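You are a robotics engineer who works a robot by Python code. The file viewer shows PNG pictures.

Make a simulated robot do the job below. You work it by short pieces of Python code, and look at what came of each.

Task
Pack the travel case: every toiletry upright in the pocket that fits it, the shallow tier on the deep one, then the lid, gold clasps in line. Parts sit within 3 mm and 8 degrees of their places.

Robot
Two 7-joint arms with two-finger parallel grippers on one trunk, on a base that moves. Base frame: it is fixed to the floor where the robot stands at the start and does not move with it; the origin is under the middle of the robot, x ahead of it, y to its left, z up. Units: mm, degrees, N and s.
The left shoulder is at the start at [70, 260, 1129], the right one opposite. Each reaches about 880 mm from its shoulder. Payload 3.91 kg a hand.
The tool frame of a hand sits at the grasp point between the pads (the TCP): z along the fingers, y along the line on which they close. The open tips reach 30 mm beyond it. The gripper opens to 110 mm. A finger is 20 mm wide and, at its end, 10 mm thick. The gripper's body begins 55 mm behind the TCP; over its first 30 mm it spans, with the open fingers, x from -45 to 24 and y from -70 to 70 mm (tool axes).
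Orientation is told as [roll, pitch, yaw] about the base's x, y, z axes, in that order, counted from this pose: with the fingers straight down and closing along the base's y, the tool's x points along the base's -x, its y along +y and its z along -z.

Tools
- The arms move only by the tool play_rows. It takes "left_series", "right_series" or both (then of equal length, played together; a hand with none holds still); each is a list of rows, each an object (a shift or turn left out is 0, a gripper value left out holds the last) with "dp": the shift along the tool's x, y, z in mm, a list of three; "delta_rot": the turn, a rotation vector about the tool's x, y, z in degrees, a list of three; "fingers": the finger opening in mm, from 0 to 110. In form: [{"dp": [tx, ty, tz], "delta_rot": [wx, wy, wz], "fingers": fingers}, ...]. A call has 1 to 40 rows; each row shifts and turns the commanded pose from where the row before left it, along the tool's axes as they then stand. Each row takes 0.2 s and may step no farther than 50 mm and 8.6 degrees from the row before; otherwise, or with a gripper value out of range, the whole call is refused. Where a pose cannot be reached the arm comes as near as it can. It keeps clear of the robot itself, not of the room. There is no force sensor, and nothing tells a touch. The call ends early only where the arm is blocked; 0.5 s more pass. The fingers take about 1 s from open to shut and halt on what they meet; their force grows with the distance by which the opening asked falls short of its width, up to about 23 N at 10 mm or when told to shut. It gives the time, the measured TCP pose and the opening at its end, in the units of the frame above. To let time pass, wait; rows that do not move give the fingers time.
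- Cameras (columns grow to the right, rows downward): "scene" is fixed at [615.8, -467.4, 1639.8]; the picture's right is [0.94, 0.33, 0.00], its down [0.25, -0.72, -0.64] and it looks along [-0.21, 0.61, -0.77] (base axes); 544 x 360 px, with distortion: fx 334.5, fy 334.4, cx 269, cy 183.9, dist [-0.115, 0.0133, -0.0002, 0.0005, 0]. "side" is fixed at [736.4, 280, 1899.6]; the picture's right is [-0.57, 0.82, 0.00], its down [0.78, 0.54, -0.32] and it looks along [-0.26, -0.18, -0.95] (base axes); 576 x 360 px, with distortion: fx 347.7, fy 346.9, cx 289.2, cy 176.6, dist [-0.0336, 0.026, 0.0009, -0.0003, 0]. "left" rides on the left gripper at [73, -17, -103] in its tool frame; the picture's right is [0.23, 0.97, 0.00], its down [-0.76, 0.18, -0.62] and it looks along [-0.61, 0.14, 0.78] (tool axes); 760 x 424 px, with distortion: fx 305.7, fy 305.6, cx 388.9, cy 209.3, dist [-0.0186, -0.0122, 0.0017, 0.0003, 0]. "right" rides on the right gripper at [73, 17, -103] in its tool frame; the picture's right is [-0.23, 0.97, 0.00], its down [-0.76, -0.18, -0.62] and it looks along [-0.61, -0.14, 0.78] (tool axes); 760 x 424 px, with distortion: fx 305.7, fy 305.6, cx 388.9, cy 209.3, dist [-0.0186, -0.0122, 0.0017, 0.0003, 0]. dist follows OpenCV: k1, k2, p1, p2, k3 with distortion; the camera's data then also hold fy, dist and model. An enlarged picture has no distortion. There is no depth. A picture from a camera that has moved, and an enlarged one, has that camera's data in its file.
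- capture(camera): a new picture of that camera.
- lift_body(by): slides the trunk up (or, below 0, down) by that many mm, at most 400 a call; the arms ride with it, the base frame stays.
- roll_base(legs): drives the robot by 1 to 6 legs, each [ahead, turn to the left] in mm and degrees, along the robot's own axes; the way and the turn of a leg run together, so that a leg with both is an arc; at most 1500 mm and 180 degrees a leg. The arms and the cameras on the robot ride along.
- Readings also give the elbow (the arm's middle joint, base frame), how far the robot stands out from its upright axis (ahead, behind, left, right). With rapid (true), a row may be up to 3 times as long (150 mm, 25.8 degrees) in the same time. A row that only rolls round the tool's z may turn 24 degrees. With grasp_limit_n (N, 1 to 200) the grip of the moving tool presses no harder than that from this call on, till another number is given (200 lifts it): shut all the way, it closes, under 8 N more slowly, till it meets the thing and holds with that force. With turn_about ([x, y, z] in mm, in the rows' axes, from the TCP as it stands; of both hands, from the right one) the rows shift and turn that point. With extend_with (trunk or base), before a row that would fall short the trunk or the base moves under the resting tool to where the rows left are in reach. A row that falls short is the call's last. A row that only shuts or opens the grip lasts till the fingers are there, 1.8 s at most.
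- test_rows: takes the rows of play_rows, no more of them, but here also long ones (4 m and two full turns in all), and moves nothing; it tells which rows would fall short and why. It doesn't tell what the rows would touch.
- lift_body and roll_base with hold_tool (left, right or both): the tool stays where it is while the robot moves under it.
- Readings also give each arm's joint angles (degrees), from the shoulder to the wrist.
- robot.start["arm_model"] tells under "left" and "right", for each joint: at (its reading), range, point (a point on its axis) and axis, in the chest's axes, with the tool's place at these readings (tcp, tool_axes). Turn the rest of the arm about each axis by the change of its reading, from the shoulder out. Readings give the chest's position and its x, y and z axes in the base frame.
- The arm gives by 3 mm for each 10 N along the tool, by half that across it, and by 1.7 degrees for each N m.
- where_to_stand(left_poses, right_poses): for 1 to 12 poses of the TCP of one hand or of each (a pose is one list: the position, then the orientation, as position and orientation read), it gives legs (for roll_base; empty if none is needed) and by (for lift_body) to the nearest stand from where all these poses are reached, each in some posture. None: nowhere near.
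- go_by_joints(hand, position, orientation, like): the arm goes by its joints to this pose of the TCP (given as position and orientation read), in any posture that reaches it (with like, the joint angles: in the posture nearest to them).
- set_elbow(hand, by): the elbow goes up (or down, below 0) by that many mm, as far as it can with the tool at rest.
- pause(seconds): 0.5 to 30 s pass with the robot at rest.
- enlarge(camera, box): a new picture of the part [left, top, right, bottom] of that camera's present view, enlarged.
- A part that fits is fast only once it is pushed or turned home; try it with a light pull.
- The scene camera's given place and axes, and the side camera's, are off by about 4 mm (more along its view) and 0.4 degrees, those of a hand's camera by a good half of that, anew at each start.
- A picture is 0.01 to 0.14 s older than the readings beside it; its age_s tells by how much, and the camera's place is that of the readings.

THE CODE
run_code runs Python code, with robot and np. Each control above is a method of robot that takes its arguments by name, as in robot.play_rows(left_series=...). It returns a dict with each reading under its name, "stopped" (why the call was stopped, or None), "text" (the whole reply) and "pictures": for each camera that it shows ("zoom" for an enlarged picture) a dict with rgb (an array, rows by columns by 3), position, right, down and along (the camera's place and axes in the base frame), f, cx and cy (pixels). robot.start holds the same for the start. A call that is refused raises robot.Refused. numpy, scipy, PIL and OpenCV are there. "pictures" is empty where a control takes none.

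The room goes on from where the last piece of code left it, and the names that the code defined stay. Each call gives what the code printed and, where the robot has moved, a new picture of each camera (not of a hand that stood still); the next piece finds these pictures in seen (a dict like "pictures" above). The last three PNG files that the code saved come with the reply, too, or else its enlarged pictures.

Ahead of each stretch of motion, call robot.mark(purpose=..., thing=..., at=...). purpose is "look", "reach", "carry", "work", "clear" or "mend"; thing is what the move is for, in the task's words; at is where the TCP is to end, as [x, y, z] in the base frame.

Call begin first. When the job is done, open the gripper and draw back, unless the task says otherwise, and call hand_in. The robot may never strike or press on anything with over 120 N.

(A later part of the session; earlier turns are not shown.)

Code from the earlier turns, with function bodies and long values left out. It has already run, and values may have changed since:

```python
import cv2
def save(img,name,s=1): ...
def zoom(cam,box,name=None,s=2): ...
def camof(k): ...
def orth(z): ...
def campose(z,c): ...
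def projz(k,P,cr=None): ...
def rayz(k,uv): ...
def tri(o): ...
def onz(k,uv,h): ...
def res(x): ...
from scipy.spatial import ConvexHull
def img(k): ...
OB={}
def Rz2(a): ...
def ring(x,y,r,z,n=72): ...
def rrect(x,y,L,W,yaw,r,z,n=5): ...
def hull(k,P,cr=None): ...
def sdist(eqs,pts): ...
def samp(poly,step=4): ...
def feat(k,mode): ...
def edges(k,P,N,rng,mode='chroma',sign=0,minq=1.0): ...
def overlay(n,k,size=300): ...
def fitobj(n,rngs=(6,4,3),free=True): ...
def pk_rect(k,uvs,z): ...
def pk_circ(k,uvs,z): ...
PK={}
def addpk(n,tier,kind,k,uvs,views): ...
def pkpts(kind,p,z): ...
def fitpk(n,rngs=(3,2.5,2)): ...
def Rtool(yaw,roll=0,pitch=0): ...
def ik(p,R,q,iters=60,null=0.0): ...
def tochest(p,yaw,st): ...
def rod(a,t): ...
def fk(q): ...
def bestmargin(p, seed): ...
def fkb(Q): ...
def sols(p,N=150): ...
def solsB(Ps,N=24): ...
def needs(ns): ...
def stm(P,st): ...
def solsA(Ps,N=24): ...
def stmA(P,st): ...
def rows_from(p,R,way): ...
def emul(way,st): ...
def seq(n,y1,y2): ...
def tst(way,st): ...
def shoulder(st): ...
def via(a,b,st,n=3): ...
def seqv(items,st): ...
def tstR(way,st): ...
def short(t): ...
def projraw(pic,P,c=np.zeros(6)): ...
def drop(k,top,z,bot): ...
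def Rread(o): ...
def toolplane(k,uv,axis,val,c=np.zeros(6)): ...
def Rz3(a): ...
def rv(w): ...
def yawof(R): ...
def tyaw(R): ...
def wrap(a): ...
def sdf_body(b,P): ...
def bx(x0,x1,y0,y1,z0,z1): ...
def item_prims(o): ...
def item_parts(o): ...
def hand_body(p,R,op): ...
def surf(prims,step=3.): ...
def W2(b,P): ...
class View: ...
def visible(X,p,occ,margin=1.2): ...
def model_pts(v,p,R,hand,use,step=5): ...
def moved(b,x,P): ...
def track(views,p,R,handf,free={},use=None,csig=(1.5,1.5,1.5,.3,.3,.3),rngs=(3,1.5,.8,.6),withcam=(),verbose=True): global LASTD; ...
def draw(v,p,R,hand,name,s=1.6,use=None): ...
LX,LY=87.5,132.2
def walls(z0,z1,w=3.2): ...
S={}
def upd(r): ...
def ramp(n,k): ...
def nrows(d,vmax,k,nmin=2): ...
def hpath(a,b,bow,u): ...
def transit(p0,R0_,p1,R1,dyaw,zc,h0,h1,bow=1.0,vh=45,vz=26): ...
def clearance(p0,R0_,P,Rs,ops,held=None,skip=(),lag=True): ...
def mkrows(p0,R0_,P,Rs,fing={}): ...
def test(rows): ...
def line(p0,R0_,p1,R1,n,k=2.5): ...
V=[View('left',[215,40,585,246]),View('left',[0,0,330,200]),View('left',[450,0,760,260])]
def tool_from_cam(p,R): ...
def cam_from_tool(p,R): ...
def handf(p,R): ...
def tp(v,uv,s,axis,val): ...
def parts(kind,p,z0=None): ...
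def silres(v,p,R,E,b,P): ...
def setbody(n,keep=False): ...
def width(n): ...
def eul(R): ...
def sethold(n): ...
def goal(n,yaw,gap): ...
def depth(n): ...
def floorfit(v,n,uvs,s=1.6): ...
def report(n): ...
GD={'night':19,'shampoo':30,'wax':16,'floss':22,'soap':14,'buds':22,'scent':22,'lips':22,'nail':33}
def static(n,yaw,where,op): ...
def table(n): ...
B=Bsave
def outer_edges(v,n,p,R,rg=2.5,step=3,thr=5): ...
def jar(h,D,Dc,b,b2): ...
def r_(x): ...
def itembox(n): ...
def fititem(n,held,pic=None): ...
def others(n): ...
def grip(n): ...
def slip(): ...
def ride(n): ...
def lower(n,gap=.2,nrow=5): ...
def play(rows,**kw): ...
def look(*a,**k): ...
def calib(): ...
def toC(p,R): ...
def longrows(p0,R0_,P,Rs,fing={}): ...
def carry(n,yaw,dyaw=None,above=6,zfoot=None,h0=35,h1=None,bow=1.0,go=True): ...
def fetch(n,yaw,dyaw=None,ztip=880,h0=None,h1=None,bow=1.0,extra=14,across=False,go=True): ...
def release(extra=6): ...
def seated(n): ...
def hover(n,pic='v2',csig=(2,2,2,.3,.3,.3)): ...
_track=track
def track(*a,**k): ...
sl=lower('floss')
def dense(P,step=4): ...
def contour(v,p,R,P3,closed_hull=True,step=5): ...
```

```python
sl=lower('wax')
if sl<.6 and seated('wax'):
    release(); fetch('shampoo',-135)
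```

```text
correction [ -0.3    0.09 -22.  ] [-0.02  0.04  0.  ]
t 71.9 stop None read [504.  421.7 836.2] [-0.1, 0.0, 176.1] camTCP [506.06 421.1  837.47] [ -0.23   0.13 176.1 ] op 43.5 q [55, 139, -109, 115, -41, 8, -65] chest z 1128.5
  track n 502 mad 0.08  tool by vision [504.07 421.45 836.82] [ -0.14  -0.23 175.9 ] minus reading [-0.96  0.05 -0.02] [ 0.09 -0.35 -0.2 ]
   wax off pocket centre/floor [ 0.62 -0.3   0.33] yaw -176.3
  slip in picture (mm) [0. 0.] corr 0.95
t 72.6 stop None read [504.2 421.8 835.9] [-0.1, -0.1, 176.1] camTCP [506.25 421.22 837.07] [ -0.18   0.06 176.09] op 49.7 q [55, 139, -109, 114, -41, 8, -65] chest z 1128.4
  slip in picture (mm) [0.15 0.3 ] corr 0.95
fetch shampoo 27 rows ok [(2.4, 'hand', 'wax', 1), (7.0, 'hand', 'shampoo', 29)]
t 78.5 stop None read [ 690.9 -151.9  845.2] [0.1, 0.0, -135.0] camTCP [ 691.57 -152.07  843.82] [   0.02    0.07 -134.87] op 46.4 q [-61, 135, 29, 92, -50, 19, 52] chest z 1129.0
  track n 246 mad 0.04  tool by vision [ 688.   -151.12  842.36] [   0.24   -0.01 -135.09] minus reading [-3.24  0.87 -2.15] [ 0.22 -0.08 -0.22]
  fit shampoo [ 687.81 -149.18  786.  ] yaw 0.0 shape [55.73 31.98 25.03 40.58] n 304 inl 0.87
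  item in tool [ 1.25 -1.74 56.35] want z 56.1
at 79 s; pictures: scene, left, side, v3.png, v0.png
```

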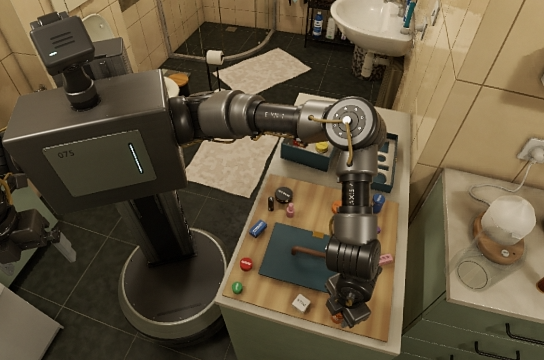

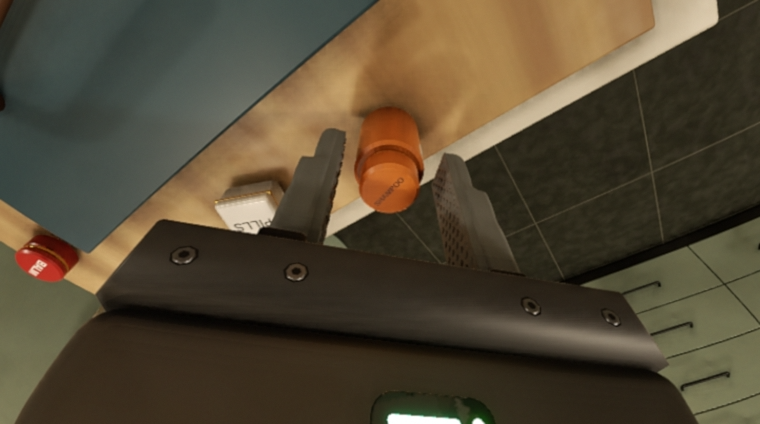

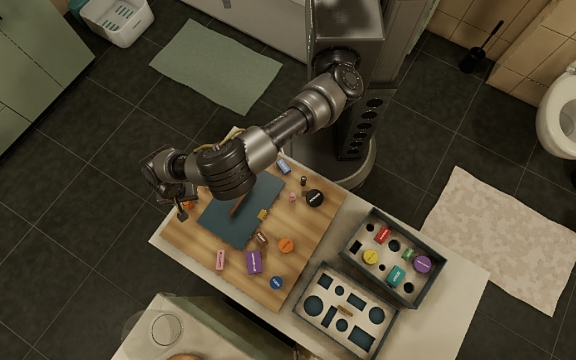

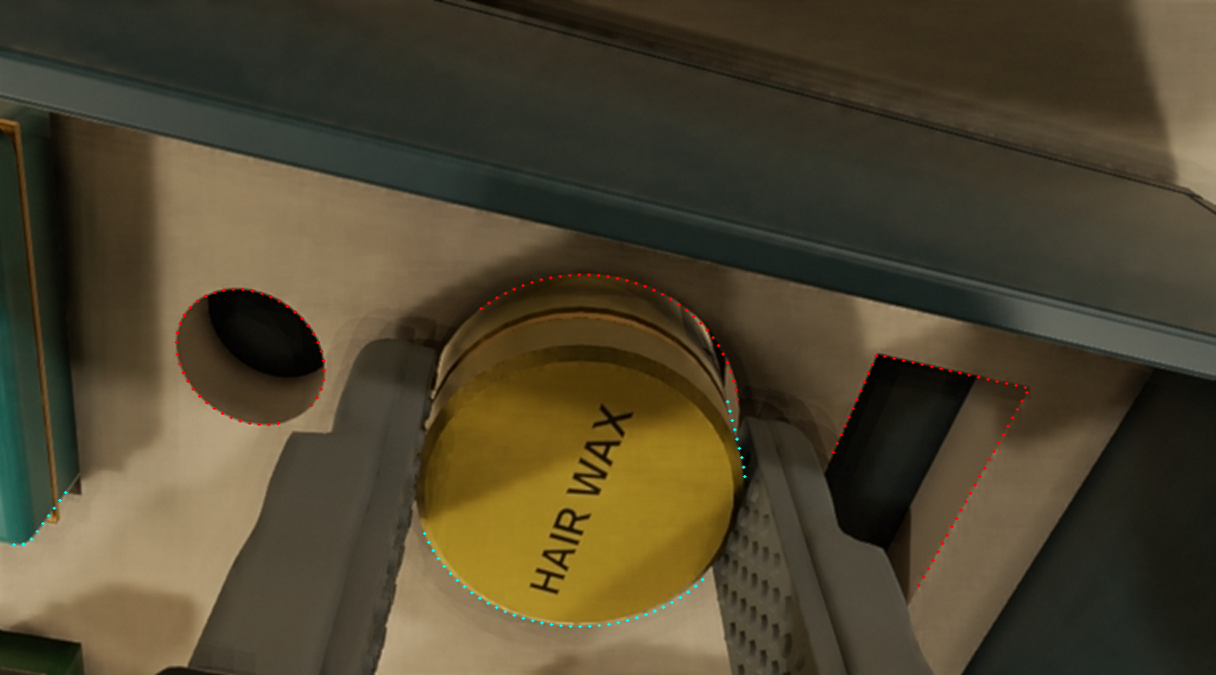

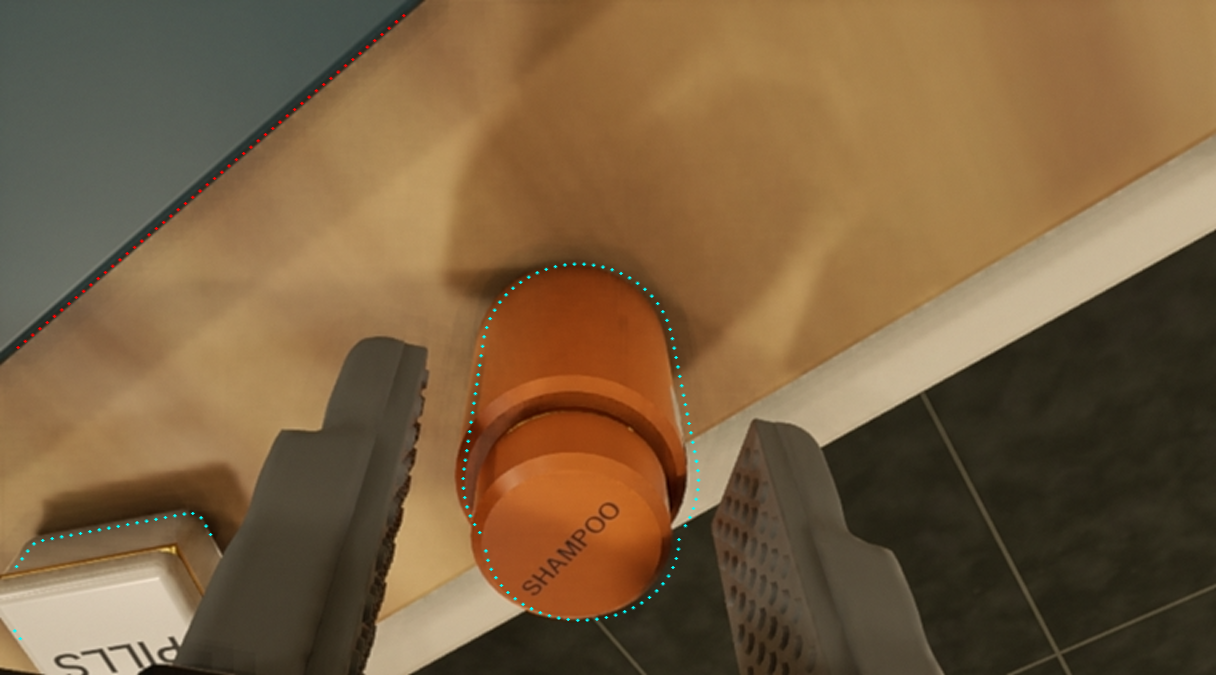

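```python
grip('shampoo')
if abs(S['op']-31)<2.5 and carry('shampoo',-94): hover('shampoo')
```

```text
corrected by [ 1.25 -1.74  0.62] 0
t 79.4 stop None read [ 691.4 -148.8  845.2] [0.1, 0.0, -135.0] camTCP [ 690.92 -150.19  844.51] [   0.06    0.01 -134.88] op 30.7 q [-61, 135, 29, 92, -50, 18, 52] chest z 1129.0
  track n 260 mad 0.03  tool by vision [ 687.66 -148.27  841.71] [   0.22    0.05 -135.06] minus reading [-3.49  1.22 -3.15] [ 0.16  0.04 -0.19]
  fit shampoo [ 687.4  -148.47  786.  ] yaw 0.0 shape [55.17 32.24 25.64 40.66] n 206 inl 0.86
  in hand [-0.37 -0.26 55.71] yaw 135.09 tilt [0.12 0.19]
carry shampoo 29 rows ok [(15.9, 'hand', 'D', 31), (17.3, 'held', 'D', 31), (17.5, 'held', 'soap', 28)]
t 85.5 stop None read [511.9 568.9 863.6] [0.1, -0.1, -93.8] camTCP [513.04 567.21 862.69] [  0.08  -0.13 -93.73] op 30.7 q [58, 138, -116, 84, -43, 28, 2] chest z 1127.7
  track n 488 mad 0.10  tool by vision [512.24 568.62 862.79] [  0.09  -0.11 -93.84] minus reading [-0.24  0.57 -0.36] [ 0.01  0.01 -0.11]
   shampoo off pocket centre/floor [ 2.17 -0.83 19.68] yaw -135.0
  slip in picture (mm) [0. 0.] corr 0.78
at 86 s; pictures: scene, left, side, v1.png, v2.png
```

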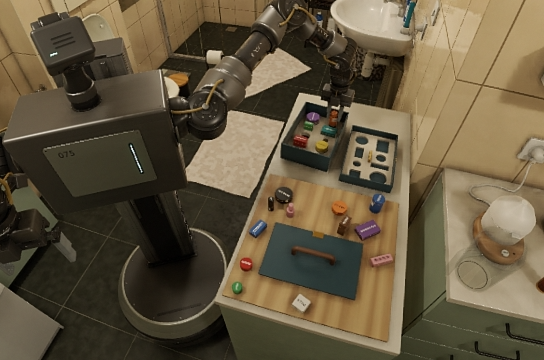

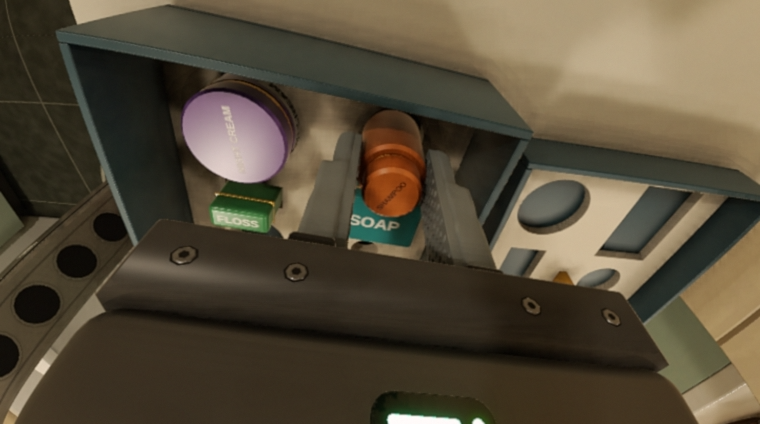

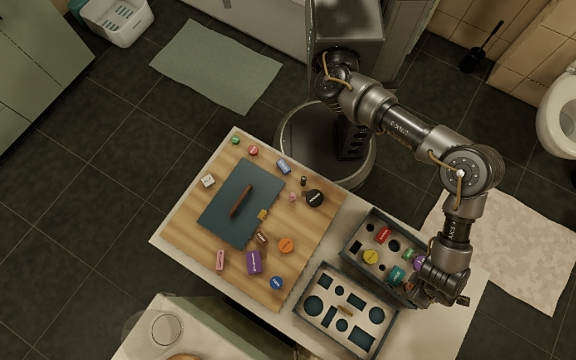

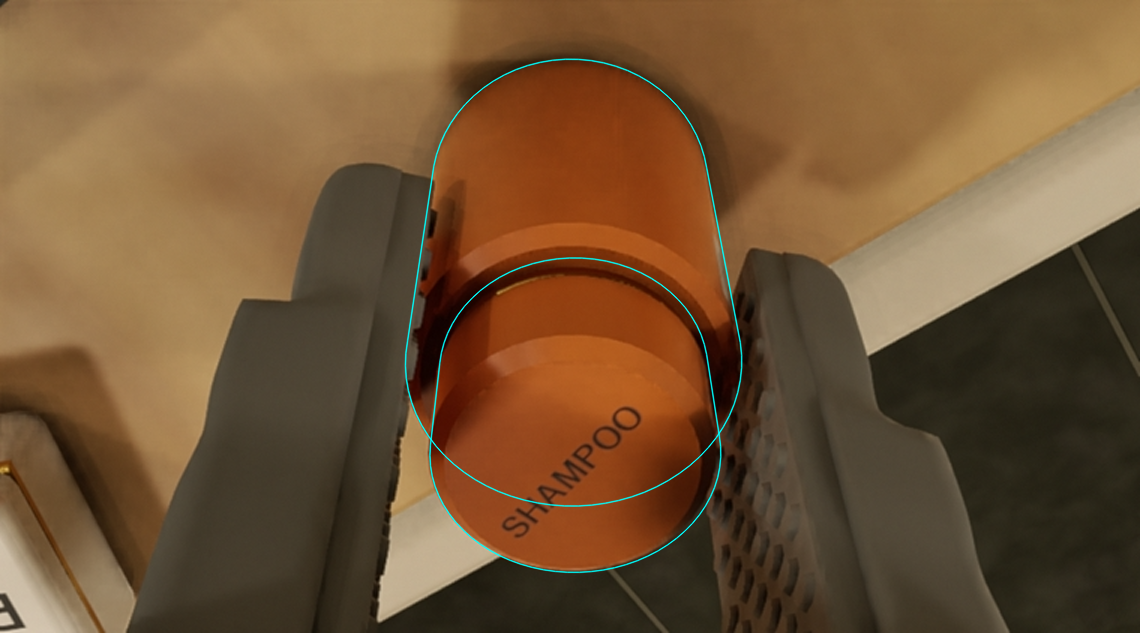

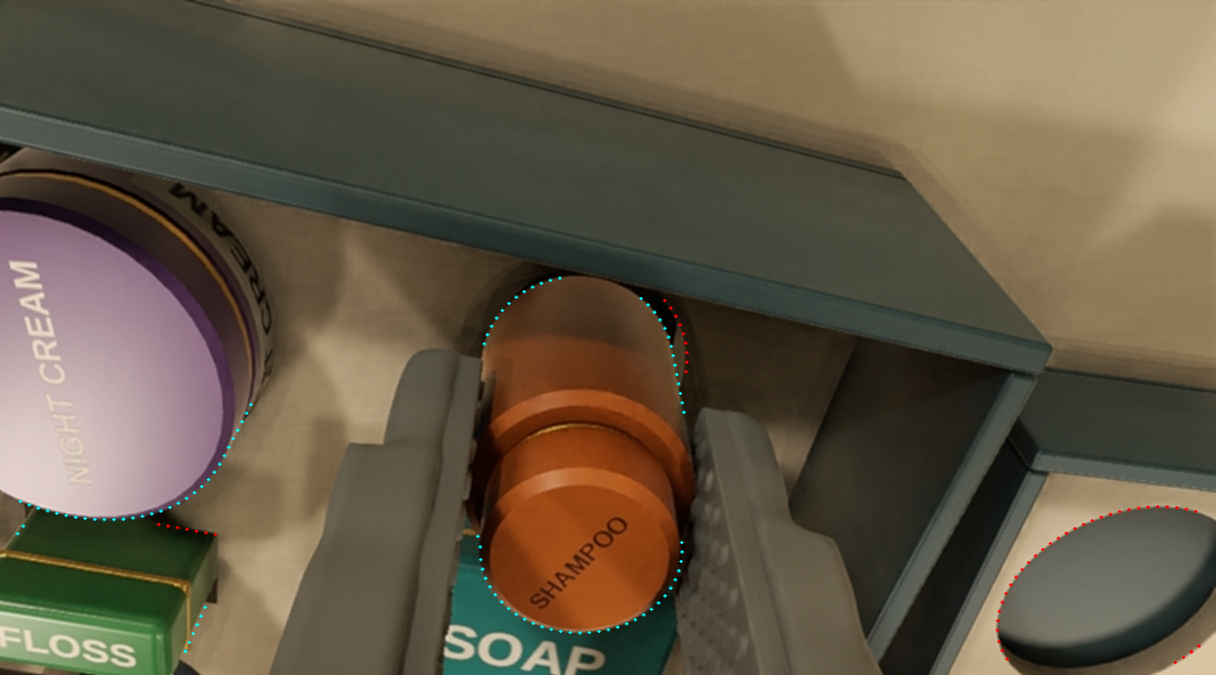

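```python
def drawwalls(v,name,s=1.6,bodies=('D','S')):
    a=cv2.resize(v.rgb,None,fx=s,fy=s,interpolation=cv2.INTER_CUBIC)
    for t,z in (('D',72.6),('S',41.4)):
        for w,col in ((0,(255,0,0)),(3.2,(0,255,0))):
            X=W2(B[t],dense(rrect(0,0,2*(LX-w),2*(LY-w),0,.01,z,2),2.5)); X=X[((X-S['cp'])@S['cR'])[:,2]>30]
            for u in (v.proj(X,S['cp'],S['cR'])+.5)*s-.5:
                if np.abs(u).max()<3000: cv2.circle(a,tuple(np.round(u*16).astype(int)),16,col,-1,cv2.LINE_AA,4)
    save(a,name+'.png')
drawwalls(V[0],'w0');drawwalls(V[1],'w1');drawwalls(V[2],'w2')
print({k:(len(v),round(float(np.median(np.abs(v))),2)) for k,v in LASTD[1].items()})
```

```text
{'floss': (25, 0.27), 'night': (106, 0.08), 'shampoo': (122, 0.1), 'D:floss': (24, 0.2), 'D:shampoo': (4, 0.28), 'S:blush': (98, 0.07), 'soap': (22, 0.08), 'S:lenses': (21, 0.06), 'S:shadow': (66, 0.14)}
at 86 s; pictures: w0.png, w1.png, w2.png
```

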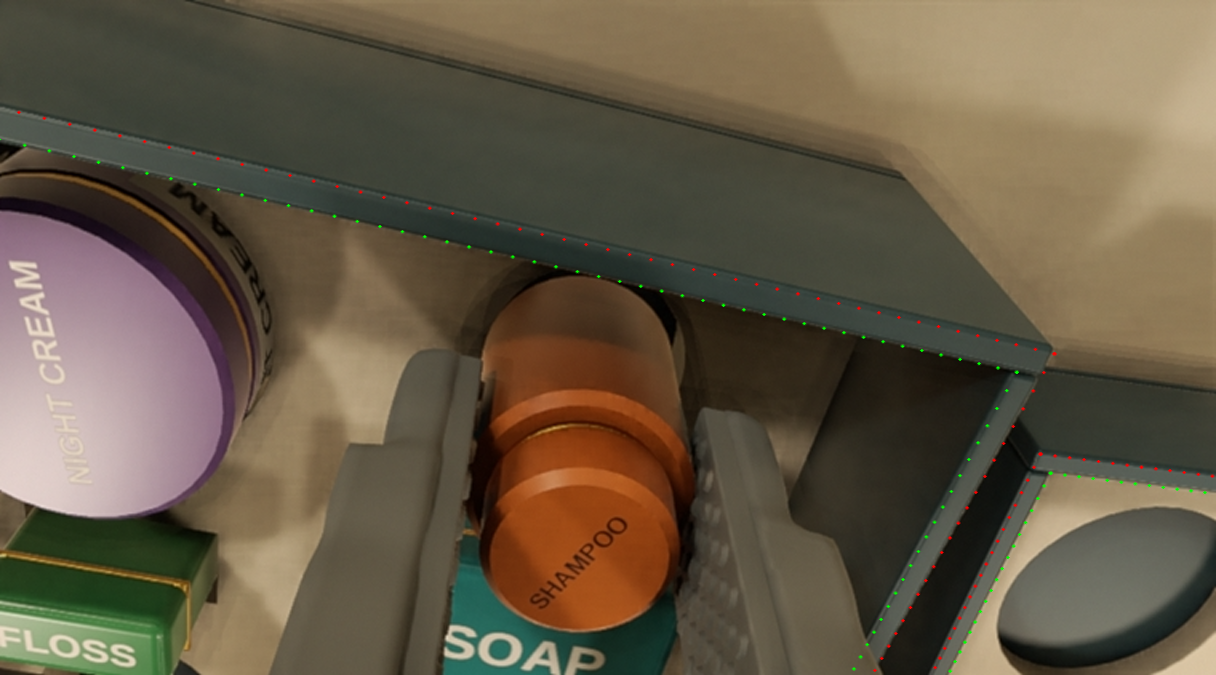

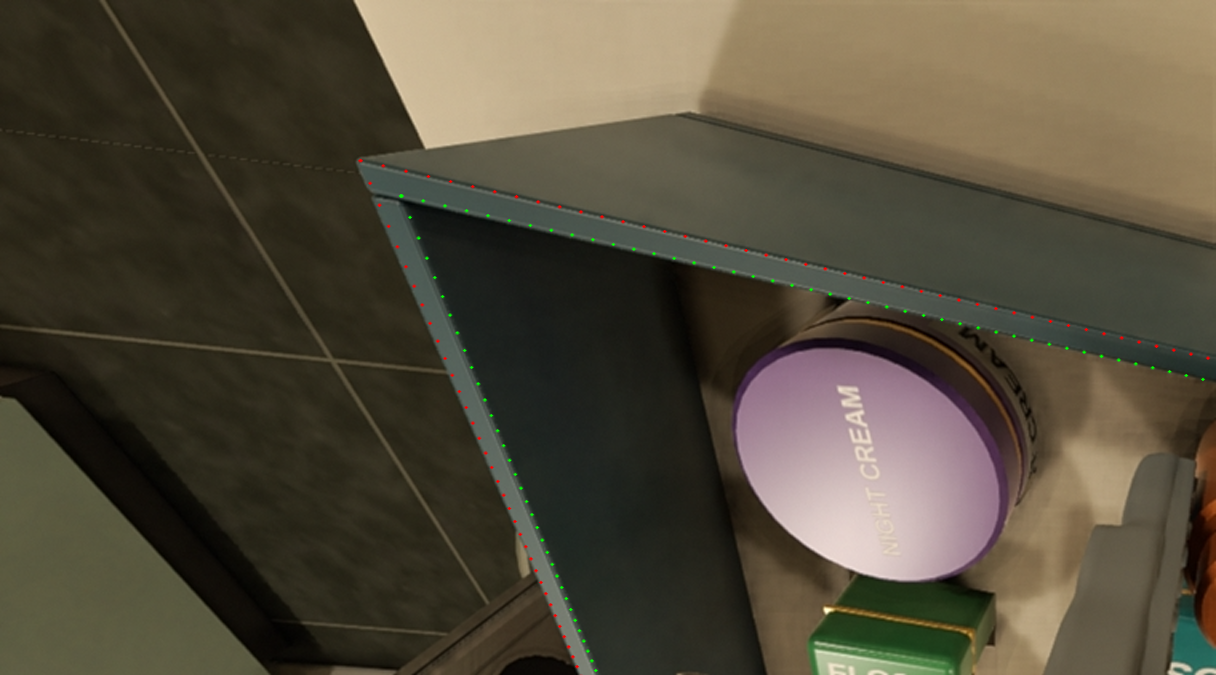

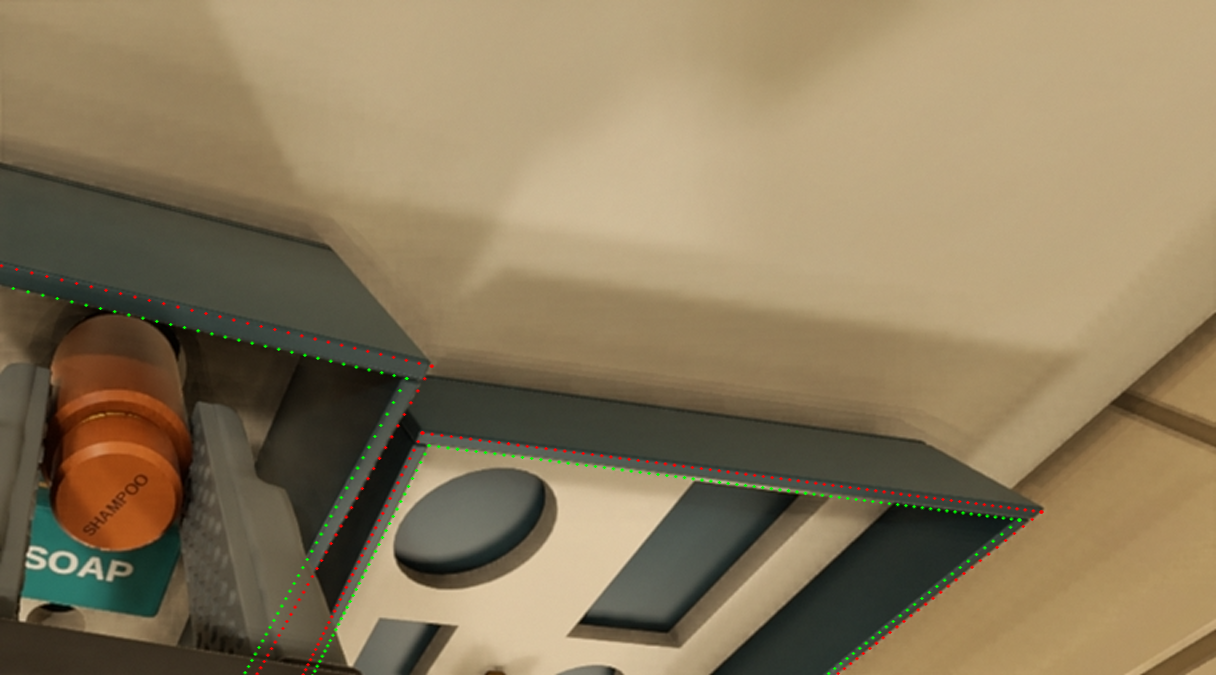

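```python
sl=lower('shampoo')
if sl<.6 and seated('shampoo'):
    release(); fetch('buds',-120)
```

```text
correction [  1.98  -1.12 -19.48] [ 0.15 -0.14  0.  ]
t 87.0 stop None read [515.2 565.9 844.2] [0.1, -0.1, -93.8] camTCP [514.88 565.82 842.55] [  0.18   0.   -93.77] op 30.7 q [60, 137, -118, 83, -42, 26, 3] chest z 1127.7
  track n 341 mad 0.09  tool by vision [514.57 566.92 843.44] [  0.15  -0.04 -93.78] minus reading [-0.47  1.05  0.07] [-0.03 -0.04 -0.01]
   shampoo off pocket centre/floor [-0.32  0.65  0.34] yaw -134.9
  slip in picture (mm) [ 0.   -0.13] corr 0.75
t 87.8 stop None read [515.4 565.9 843.9] [0.1, -0.1, -93.8] camTCP [515.13 565.84 842.23] [  0.16   0.01 -93.78] op 36.6 q [60, 137, -118, 83, -42, 26, 3] chest z 1127.7
  slip in picture (mm) [0.   0.13] corr 0.80
fetch buds 21 rows ok [(2.2, 'hand', 'shampoo', 1), (6.9, 'hand', 'buds', 19), (10.2, 'hand', 'D', 1)]
t 92.5 stop None read [729.9 229.6 853.5] [0.1, -0.2, -120.0] camTCP [730.84 230.48 850.8 ] [   0.07   -0.06 -119.88] op 51.5 q [22, 108, -54, 93, -59, 16, 20] chest z 1130.3
  track n 111 mad 0.07  tool by vision [728.49 229.99 850.85] [   0.15    0.01 -120.23] minus reading [-1.88 -0.05 -1.3 ] [ 0.08  0.06 -0.35]
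  fit buds [728.55 228.4  786.  ] yaw 0.0 shape [55.73 37.81] n 321 inl 0.85
  item in tool [-1.35  0.68 64.85] want z 63.4
at 92 s; pictures: scene, left, side, v3.png, v0.png
```

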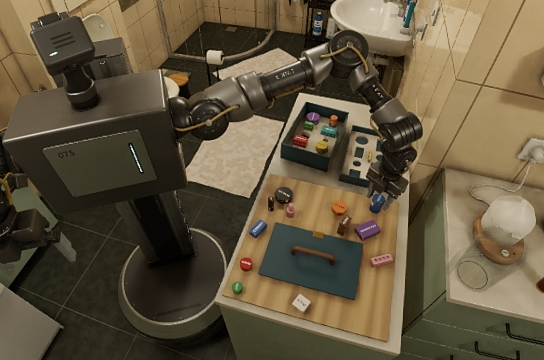

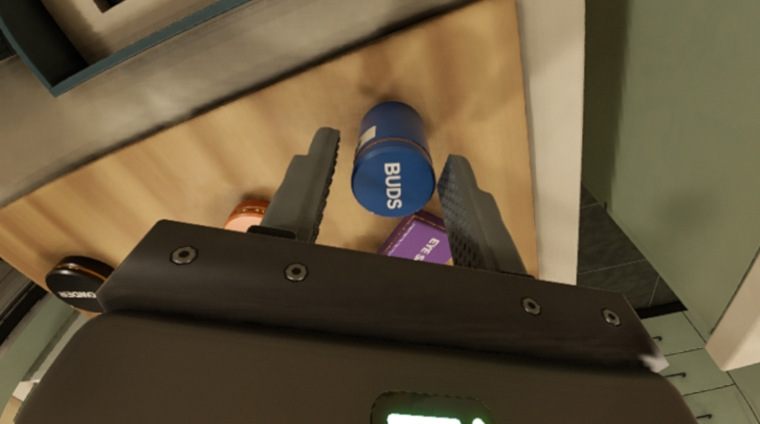

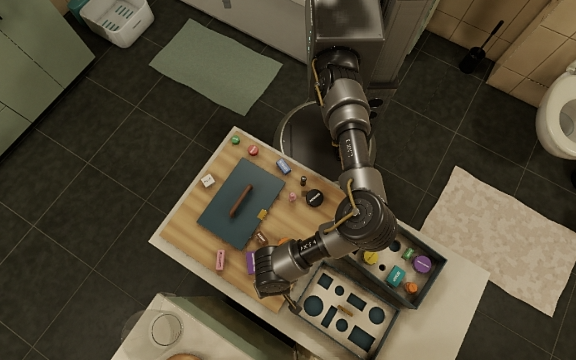

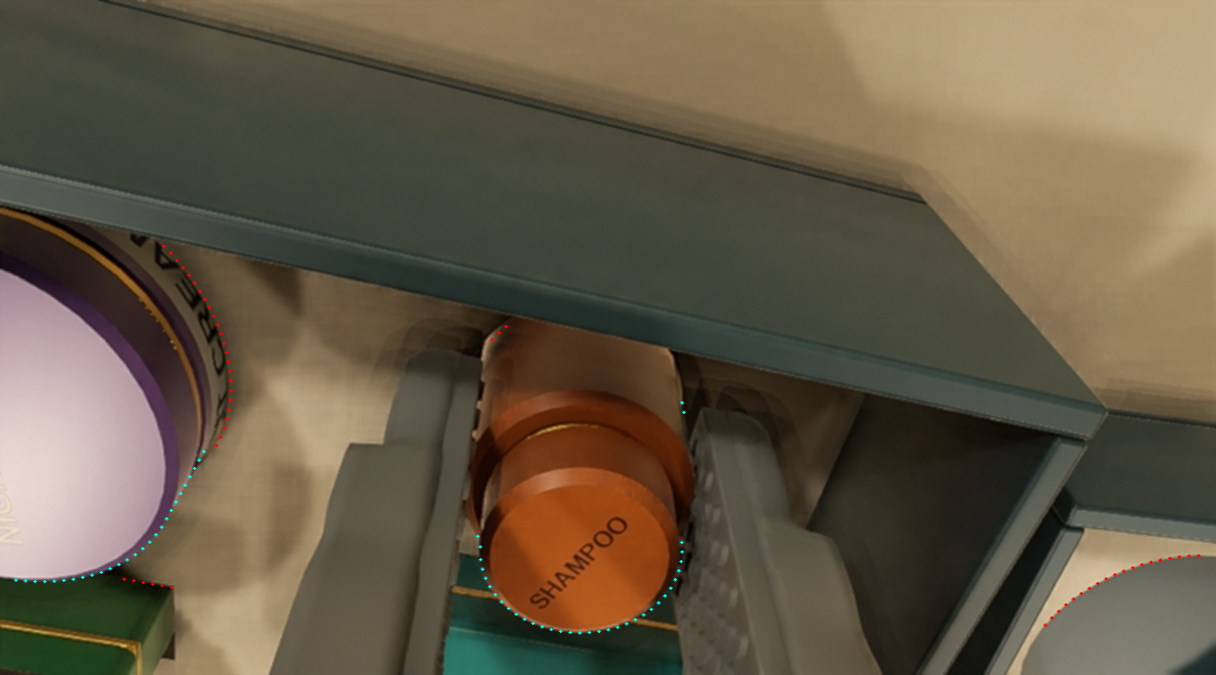

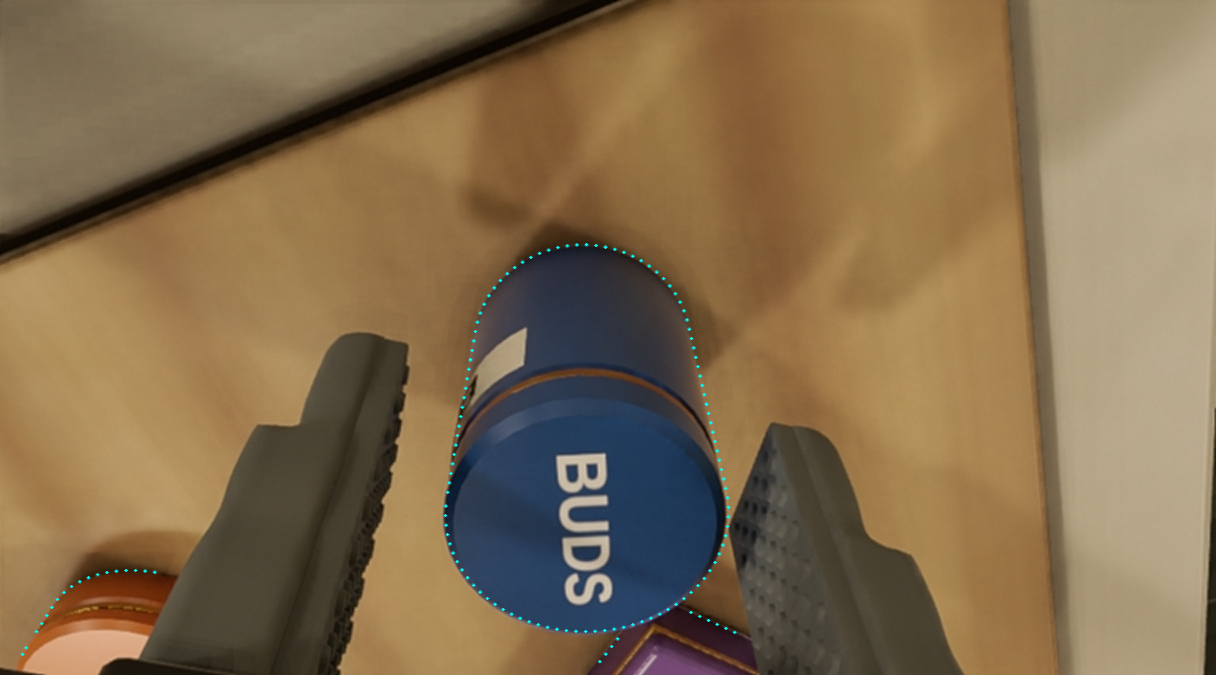

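```python
grip('buds')
if abs(S['op']-37)<2.5 and carry('buds',-100): hover('buds')
```

```text
t 93.3 stop None read [729.7 229.5 853.4] [0.1, -0.2, -120.0] camTCP [730.61 230.36 850.71] [   0.06   -0.07 -119.87] op 36.8 q [22, 108, -54, 93, -58, 16, 20] chest z 1130.3
  track n 116 mad 0.11  tool by vision [728.45 229.9  850.84] [   0.17    0.02 -120.19] minus reading [-1.7  -0.03 -1.22] [ 0.11  0.1  -0.32]
  fit buds [727.45 228.07 786.  ] yaw 0.0 shape [55.66 38.17] n 226 inl 0.88
  in hand [-2.11 -0.13 64.84] yaw 120.21 tilt [0.06 0.16]
carry buds 19 rows ok [(14.9, 'hand', 'D', 21), (16.5, 'held', 'floss', 17), (17.1, 'held', 'plasters', 17)]
t 98.0 stop None read [427.3 470.8 874.5] [0.2, -0.3, -99.7] camTCP [426.95 471.1  874.51] [  0.16  -0.13 -99.67] op 36.8 q [27, 138, -131, 116, 3, 15, 16] chest z 1130.0
  track n 965 mad 0.12  tool by vision [427.56 473.06 874.07] [  0.06  -0.19 -99.88] minus reading [ 0.43  2.11 -0.44] [-0.1  -0.06 -0.21]
   buds off pocket centre/floor [ 0.67 -1.4  21.84] yaw -155.9
  slip in picture (mm) [ 0.   -0.15] corr 0.95
at 98 s; pictures: scene, left, side, v1.png, v2.png
```

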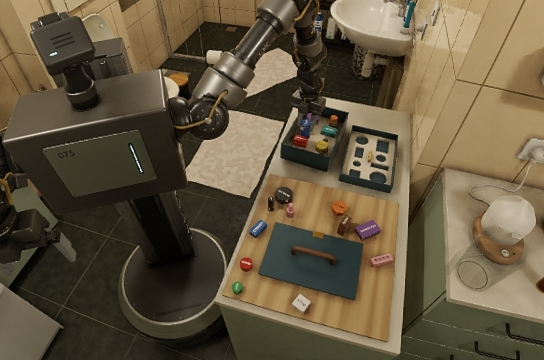

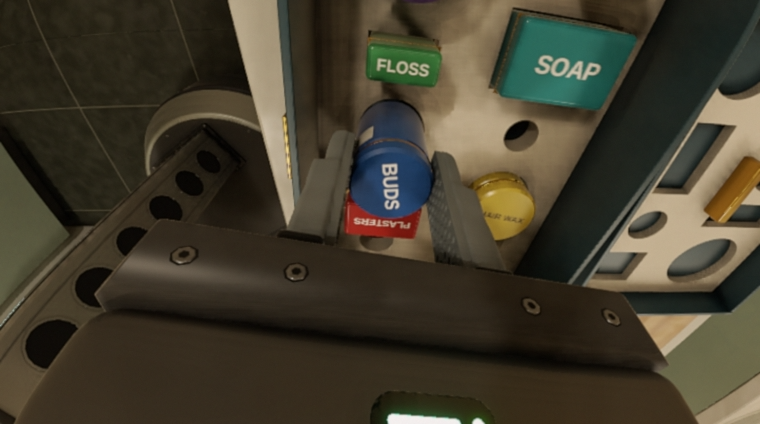

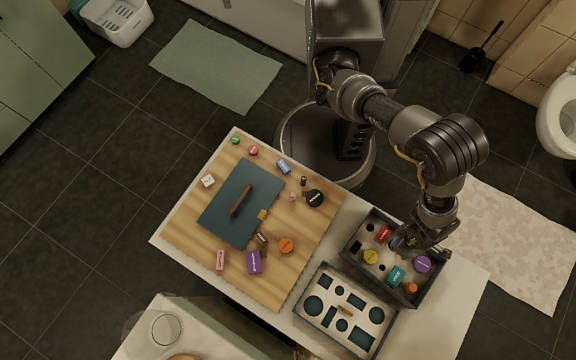

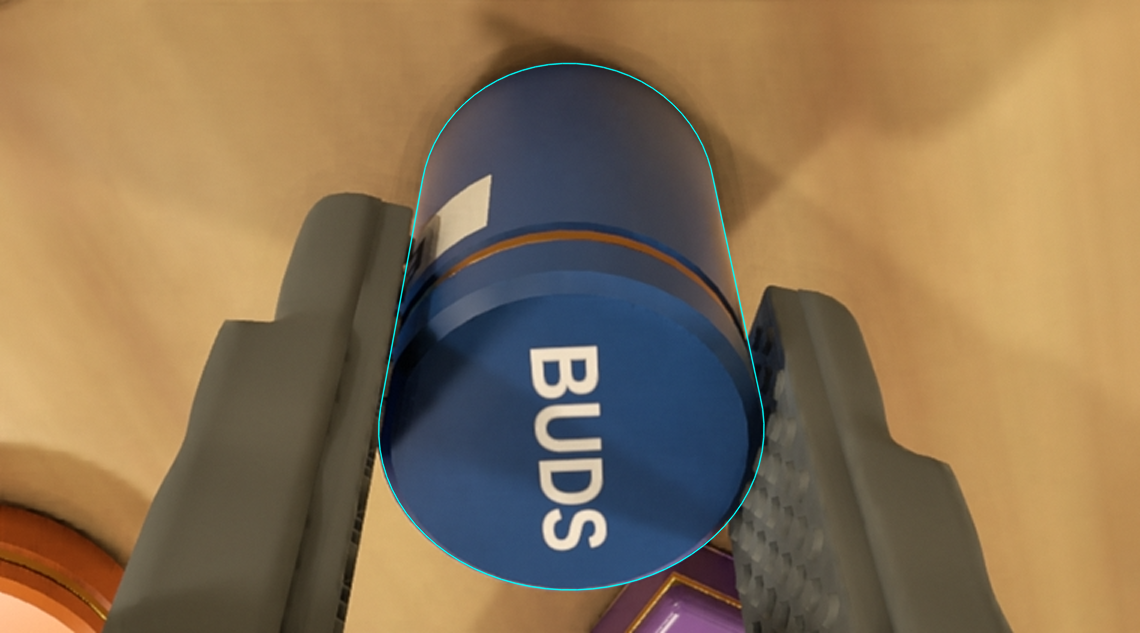

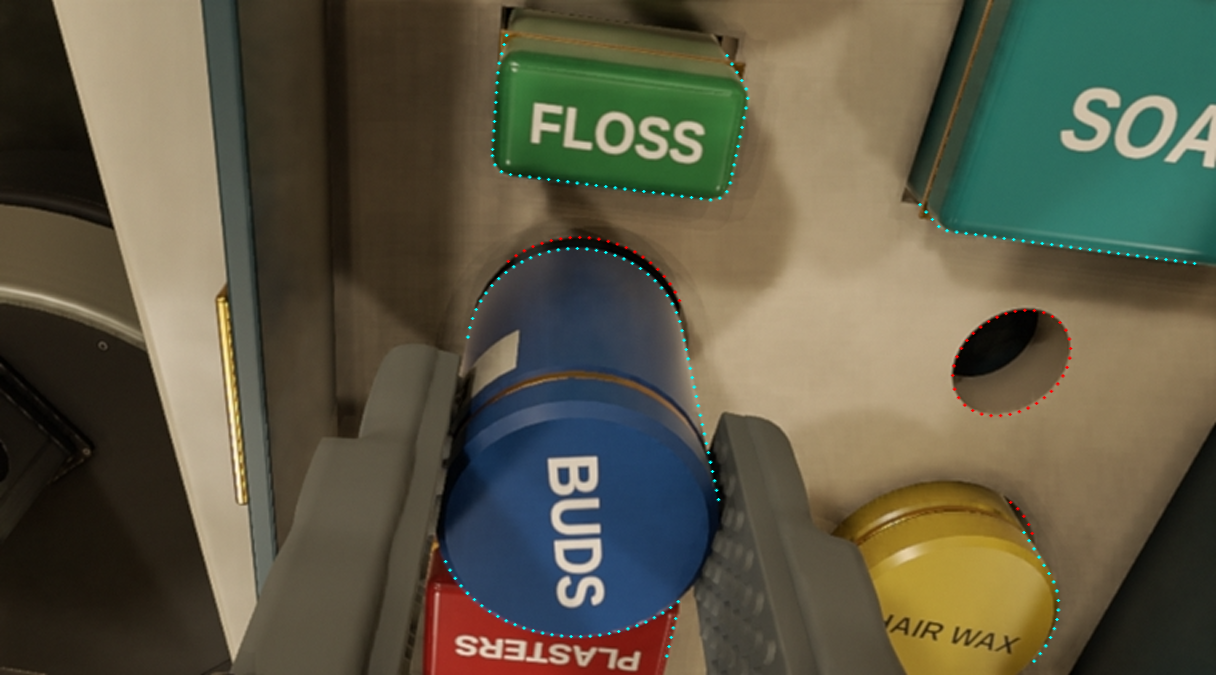

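```python
GD['scent']=12.5
sl=lower('buds')
if sl<.6 and seated('buds'):
    release(); fetch('scent',-107)
```

```text
correction [  0.42  -1.67 -21.63] [ 0.19 -0.14  0.  ]
t 99.5 stop None read [427.8 470.4 852.1] [0.2, -0.3, -99.7] camTCP [427.53 468.28 851.96] [  0.24  -0.07 -99.72] op 36.8 q [29, 135, -133, 116, 3, 12, 16] chest z 1130.0
  track n 845 mad 0.11  tool by vision [428.62 470.11 852.16] [  0.01  -0.2  -99.86] minus reading [0.95 0.77 0.13] [-0.23 -0.14 -0.14]
   buds off pocket centre/floor [-0.52  1.48 -0.07] yaw -155.9
  slip in picture (mm) [ 0.   -0.15] corr 0.94
t 100.3 stop None read [427.9 470.  852.1] [0.0, 0.3, -99.7] camTCP [428.99 468.53 851.22] [ -0.13   0.35 -99.81] op 42.9 q [29, 135, -132, 116, 3, 12, 16] chest z 1130.0
  slip in picture (mm) [ 0.15 -1.04] corr 0.94
fetch scent 19 rows ok [(2.4, 'hand', 'buds', 0), (6.9, 'hand', 'scent', 18), (7.6, 'hand', 'D', 0)]
t 104.5 stop None read [647.9 114.3 858.2] [0.0, -0.1, -106.8] camTCP [648.99 114.72 858.59] [  -0.09   -0.01 -106.66] op 34.8 q [-18, 128, -36, 119, -26, 10, 66] chest z 1130.1
  track n 818 mad 0.13  tool by vision [647.19 114.46 855.84] [  -0.11    0.01 -107.08] minus reading [-1.25 -0.05 -2.55] [-0.02  0.02 -0.42]
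  fit scent [646.68 114.78 786.  ] yaw 73.2 shape [53.25 39.77 21.77 73.27] n 301 inl 0.65
  item in tool [ 0.15 -0.45 69.84] want z 70.5
at 105 s; pictures: scene, left, side, v3.png, v0.png
```

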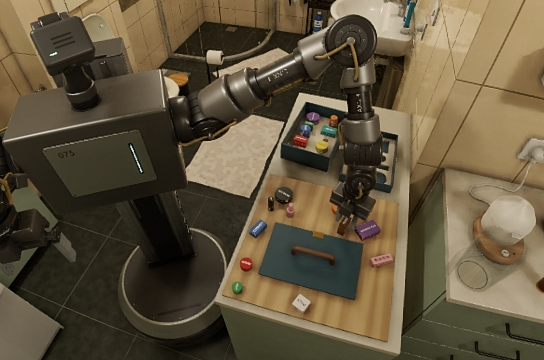

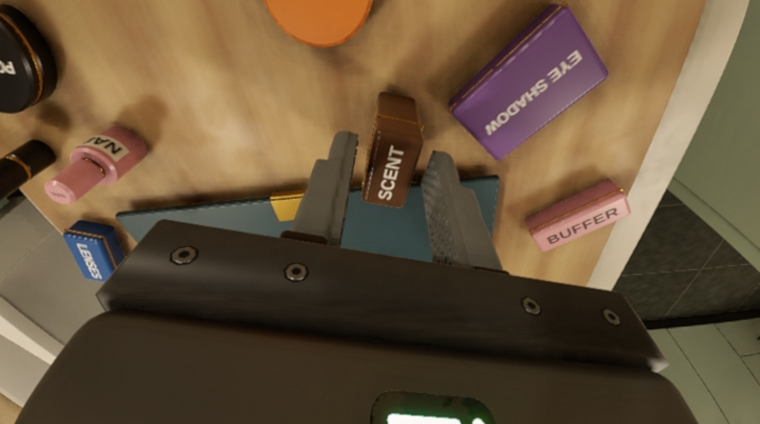

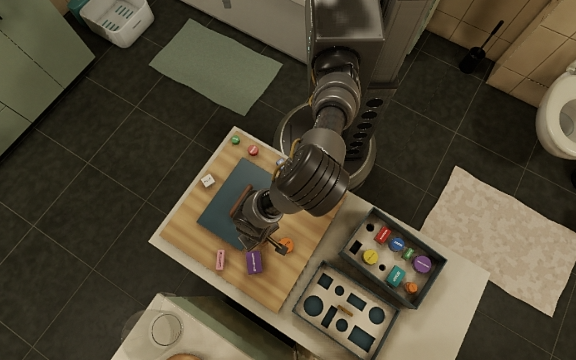

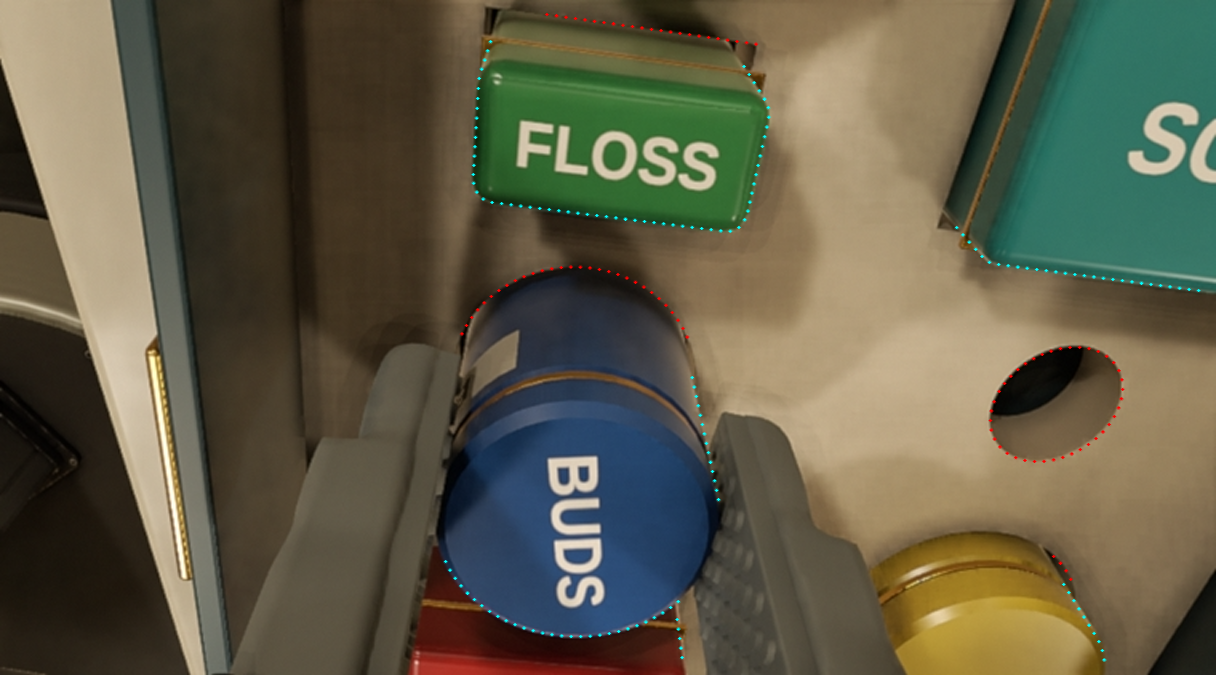

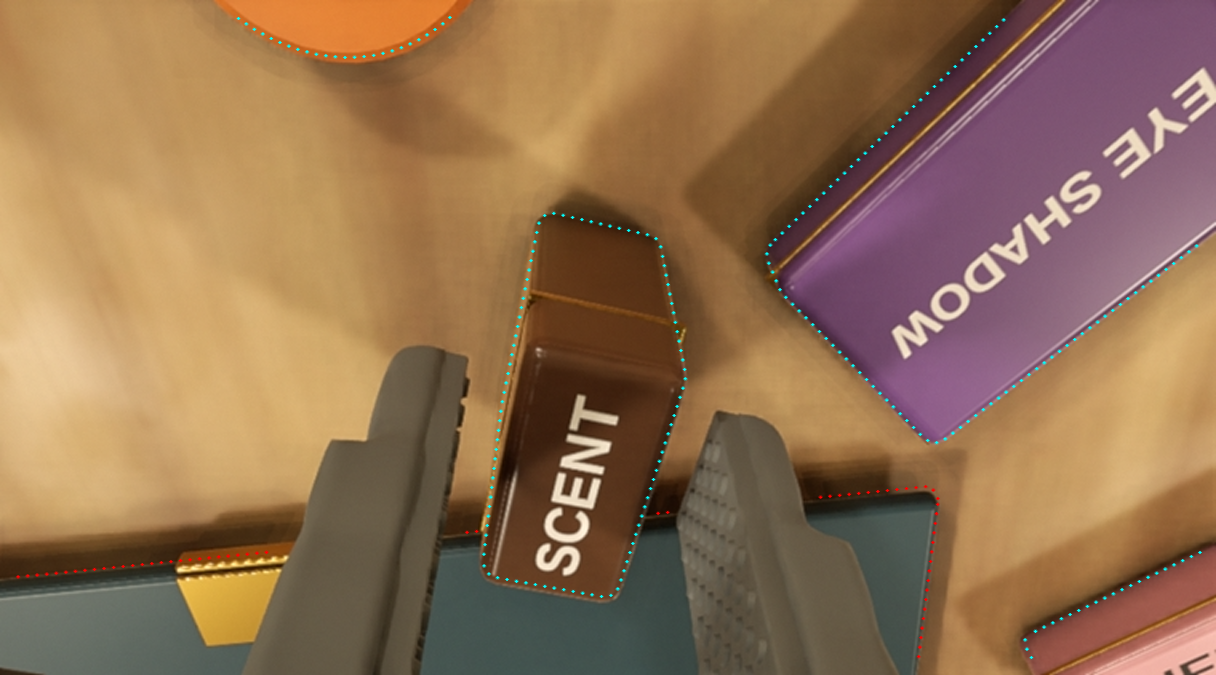

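```python
grip('scent')
if abs(S['op']-21)<2.5 and carry('scent',-184,above=5): hover('scent')
```

```text
t 105.3 stop None read [648.2 114.2 857.8] [0.0, -0.1, -106.8] camTCP [649.3  114.61 858.2 ] [  -0.09   -0.02 -106.66] op 21.1 q [-18, 128, -36, 119, -26, 10, 66] chest z 1130.0
  track n 808 mad 0.13  tool by vision [647.66 114.36 855.52] [  -0.06   -0.01 -107.09] minus reading [-1.09 -0.04 -2.48] [ 0.03  0.01 -0.42]
  fit scent [647.2 114.4 786. ] yaw 72.9 shape [52.66 40.22 22.22 73.27] n 174 inl 0.78
  in hand [-0.09 -0.38 69.52] yaw 179.95 tilt [-0.06 -0.01]
carry scent 19 rows ok [(6.6, 'hand', 'D', 18), (13.0, 'held', 'L', 0), (15.2, 'held', 'shadow', 0), (15.7, 'held', 'D', 15), (17.7, 'held', 'wax', 21)]
t 109.5 stop None read [501.6 369.6 879. ] [-0.1, 0.2, 176.2] camTCP [499.36 369.66 879.09] [ -0.19   0.12 176.16] op 21.1 q [23, 138, -105, 126, -12, 8, -53] chest z 1127.4
  track n 787 mad 0.12  tool by vision [499.99 371.55 878.18] [  0.     0.02 176.01] minus reading [-0.49  1.92 -0.87] [ 0.2  -0.1  -0.15]
   scent off pocket centre/floor [ 1.23 -1.03 21.26] yaw 179.8
  slip in picture (mm) [0. 0.] corr 0.89
at 110 s; pictures: scene, left, side, v1.png, v2.png
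```

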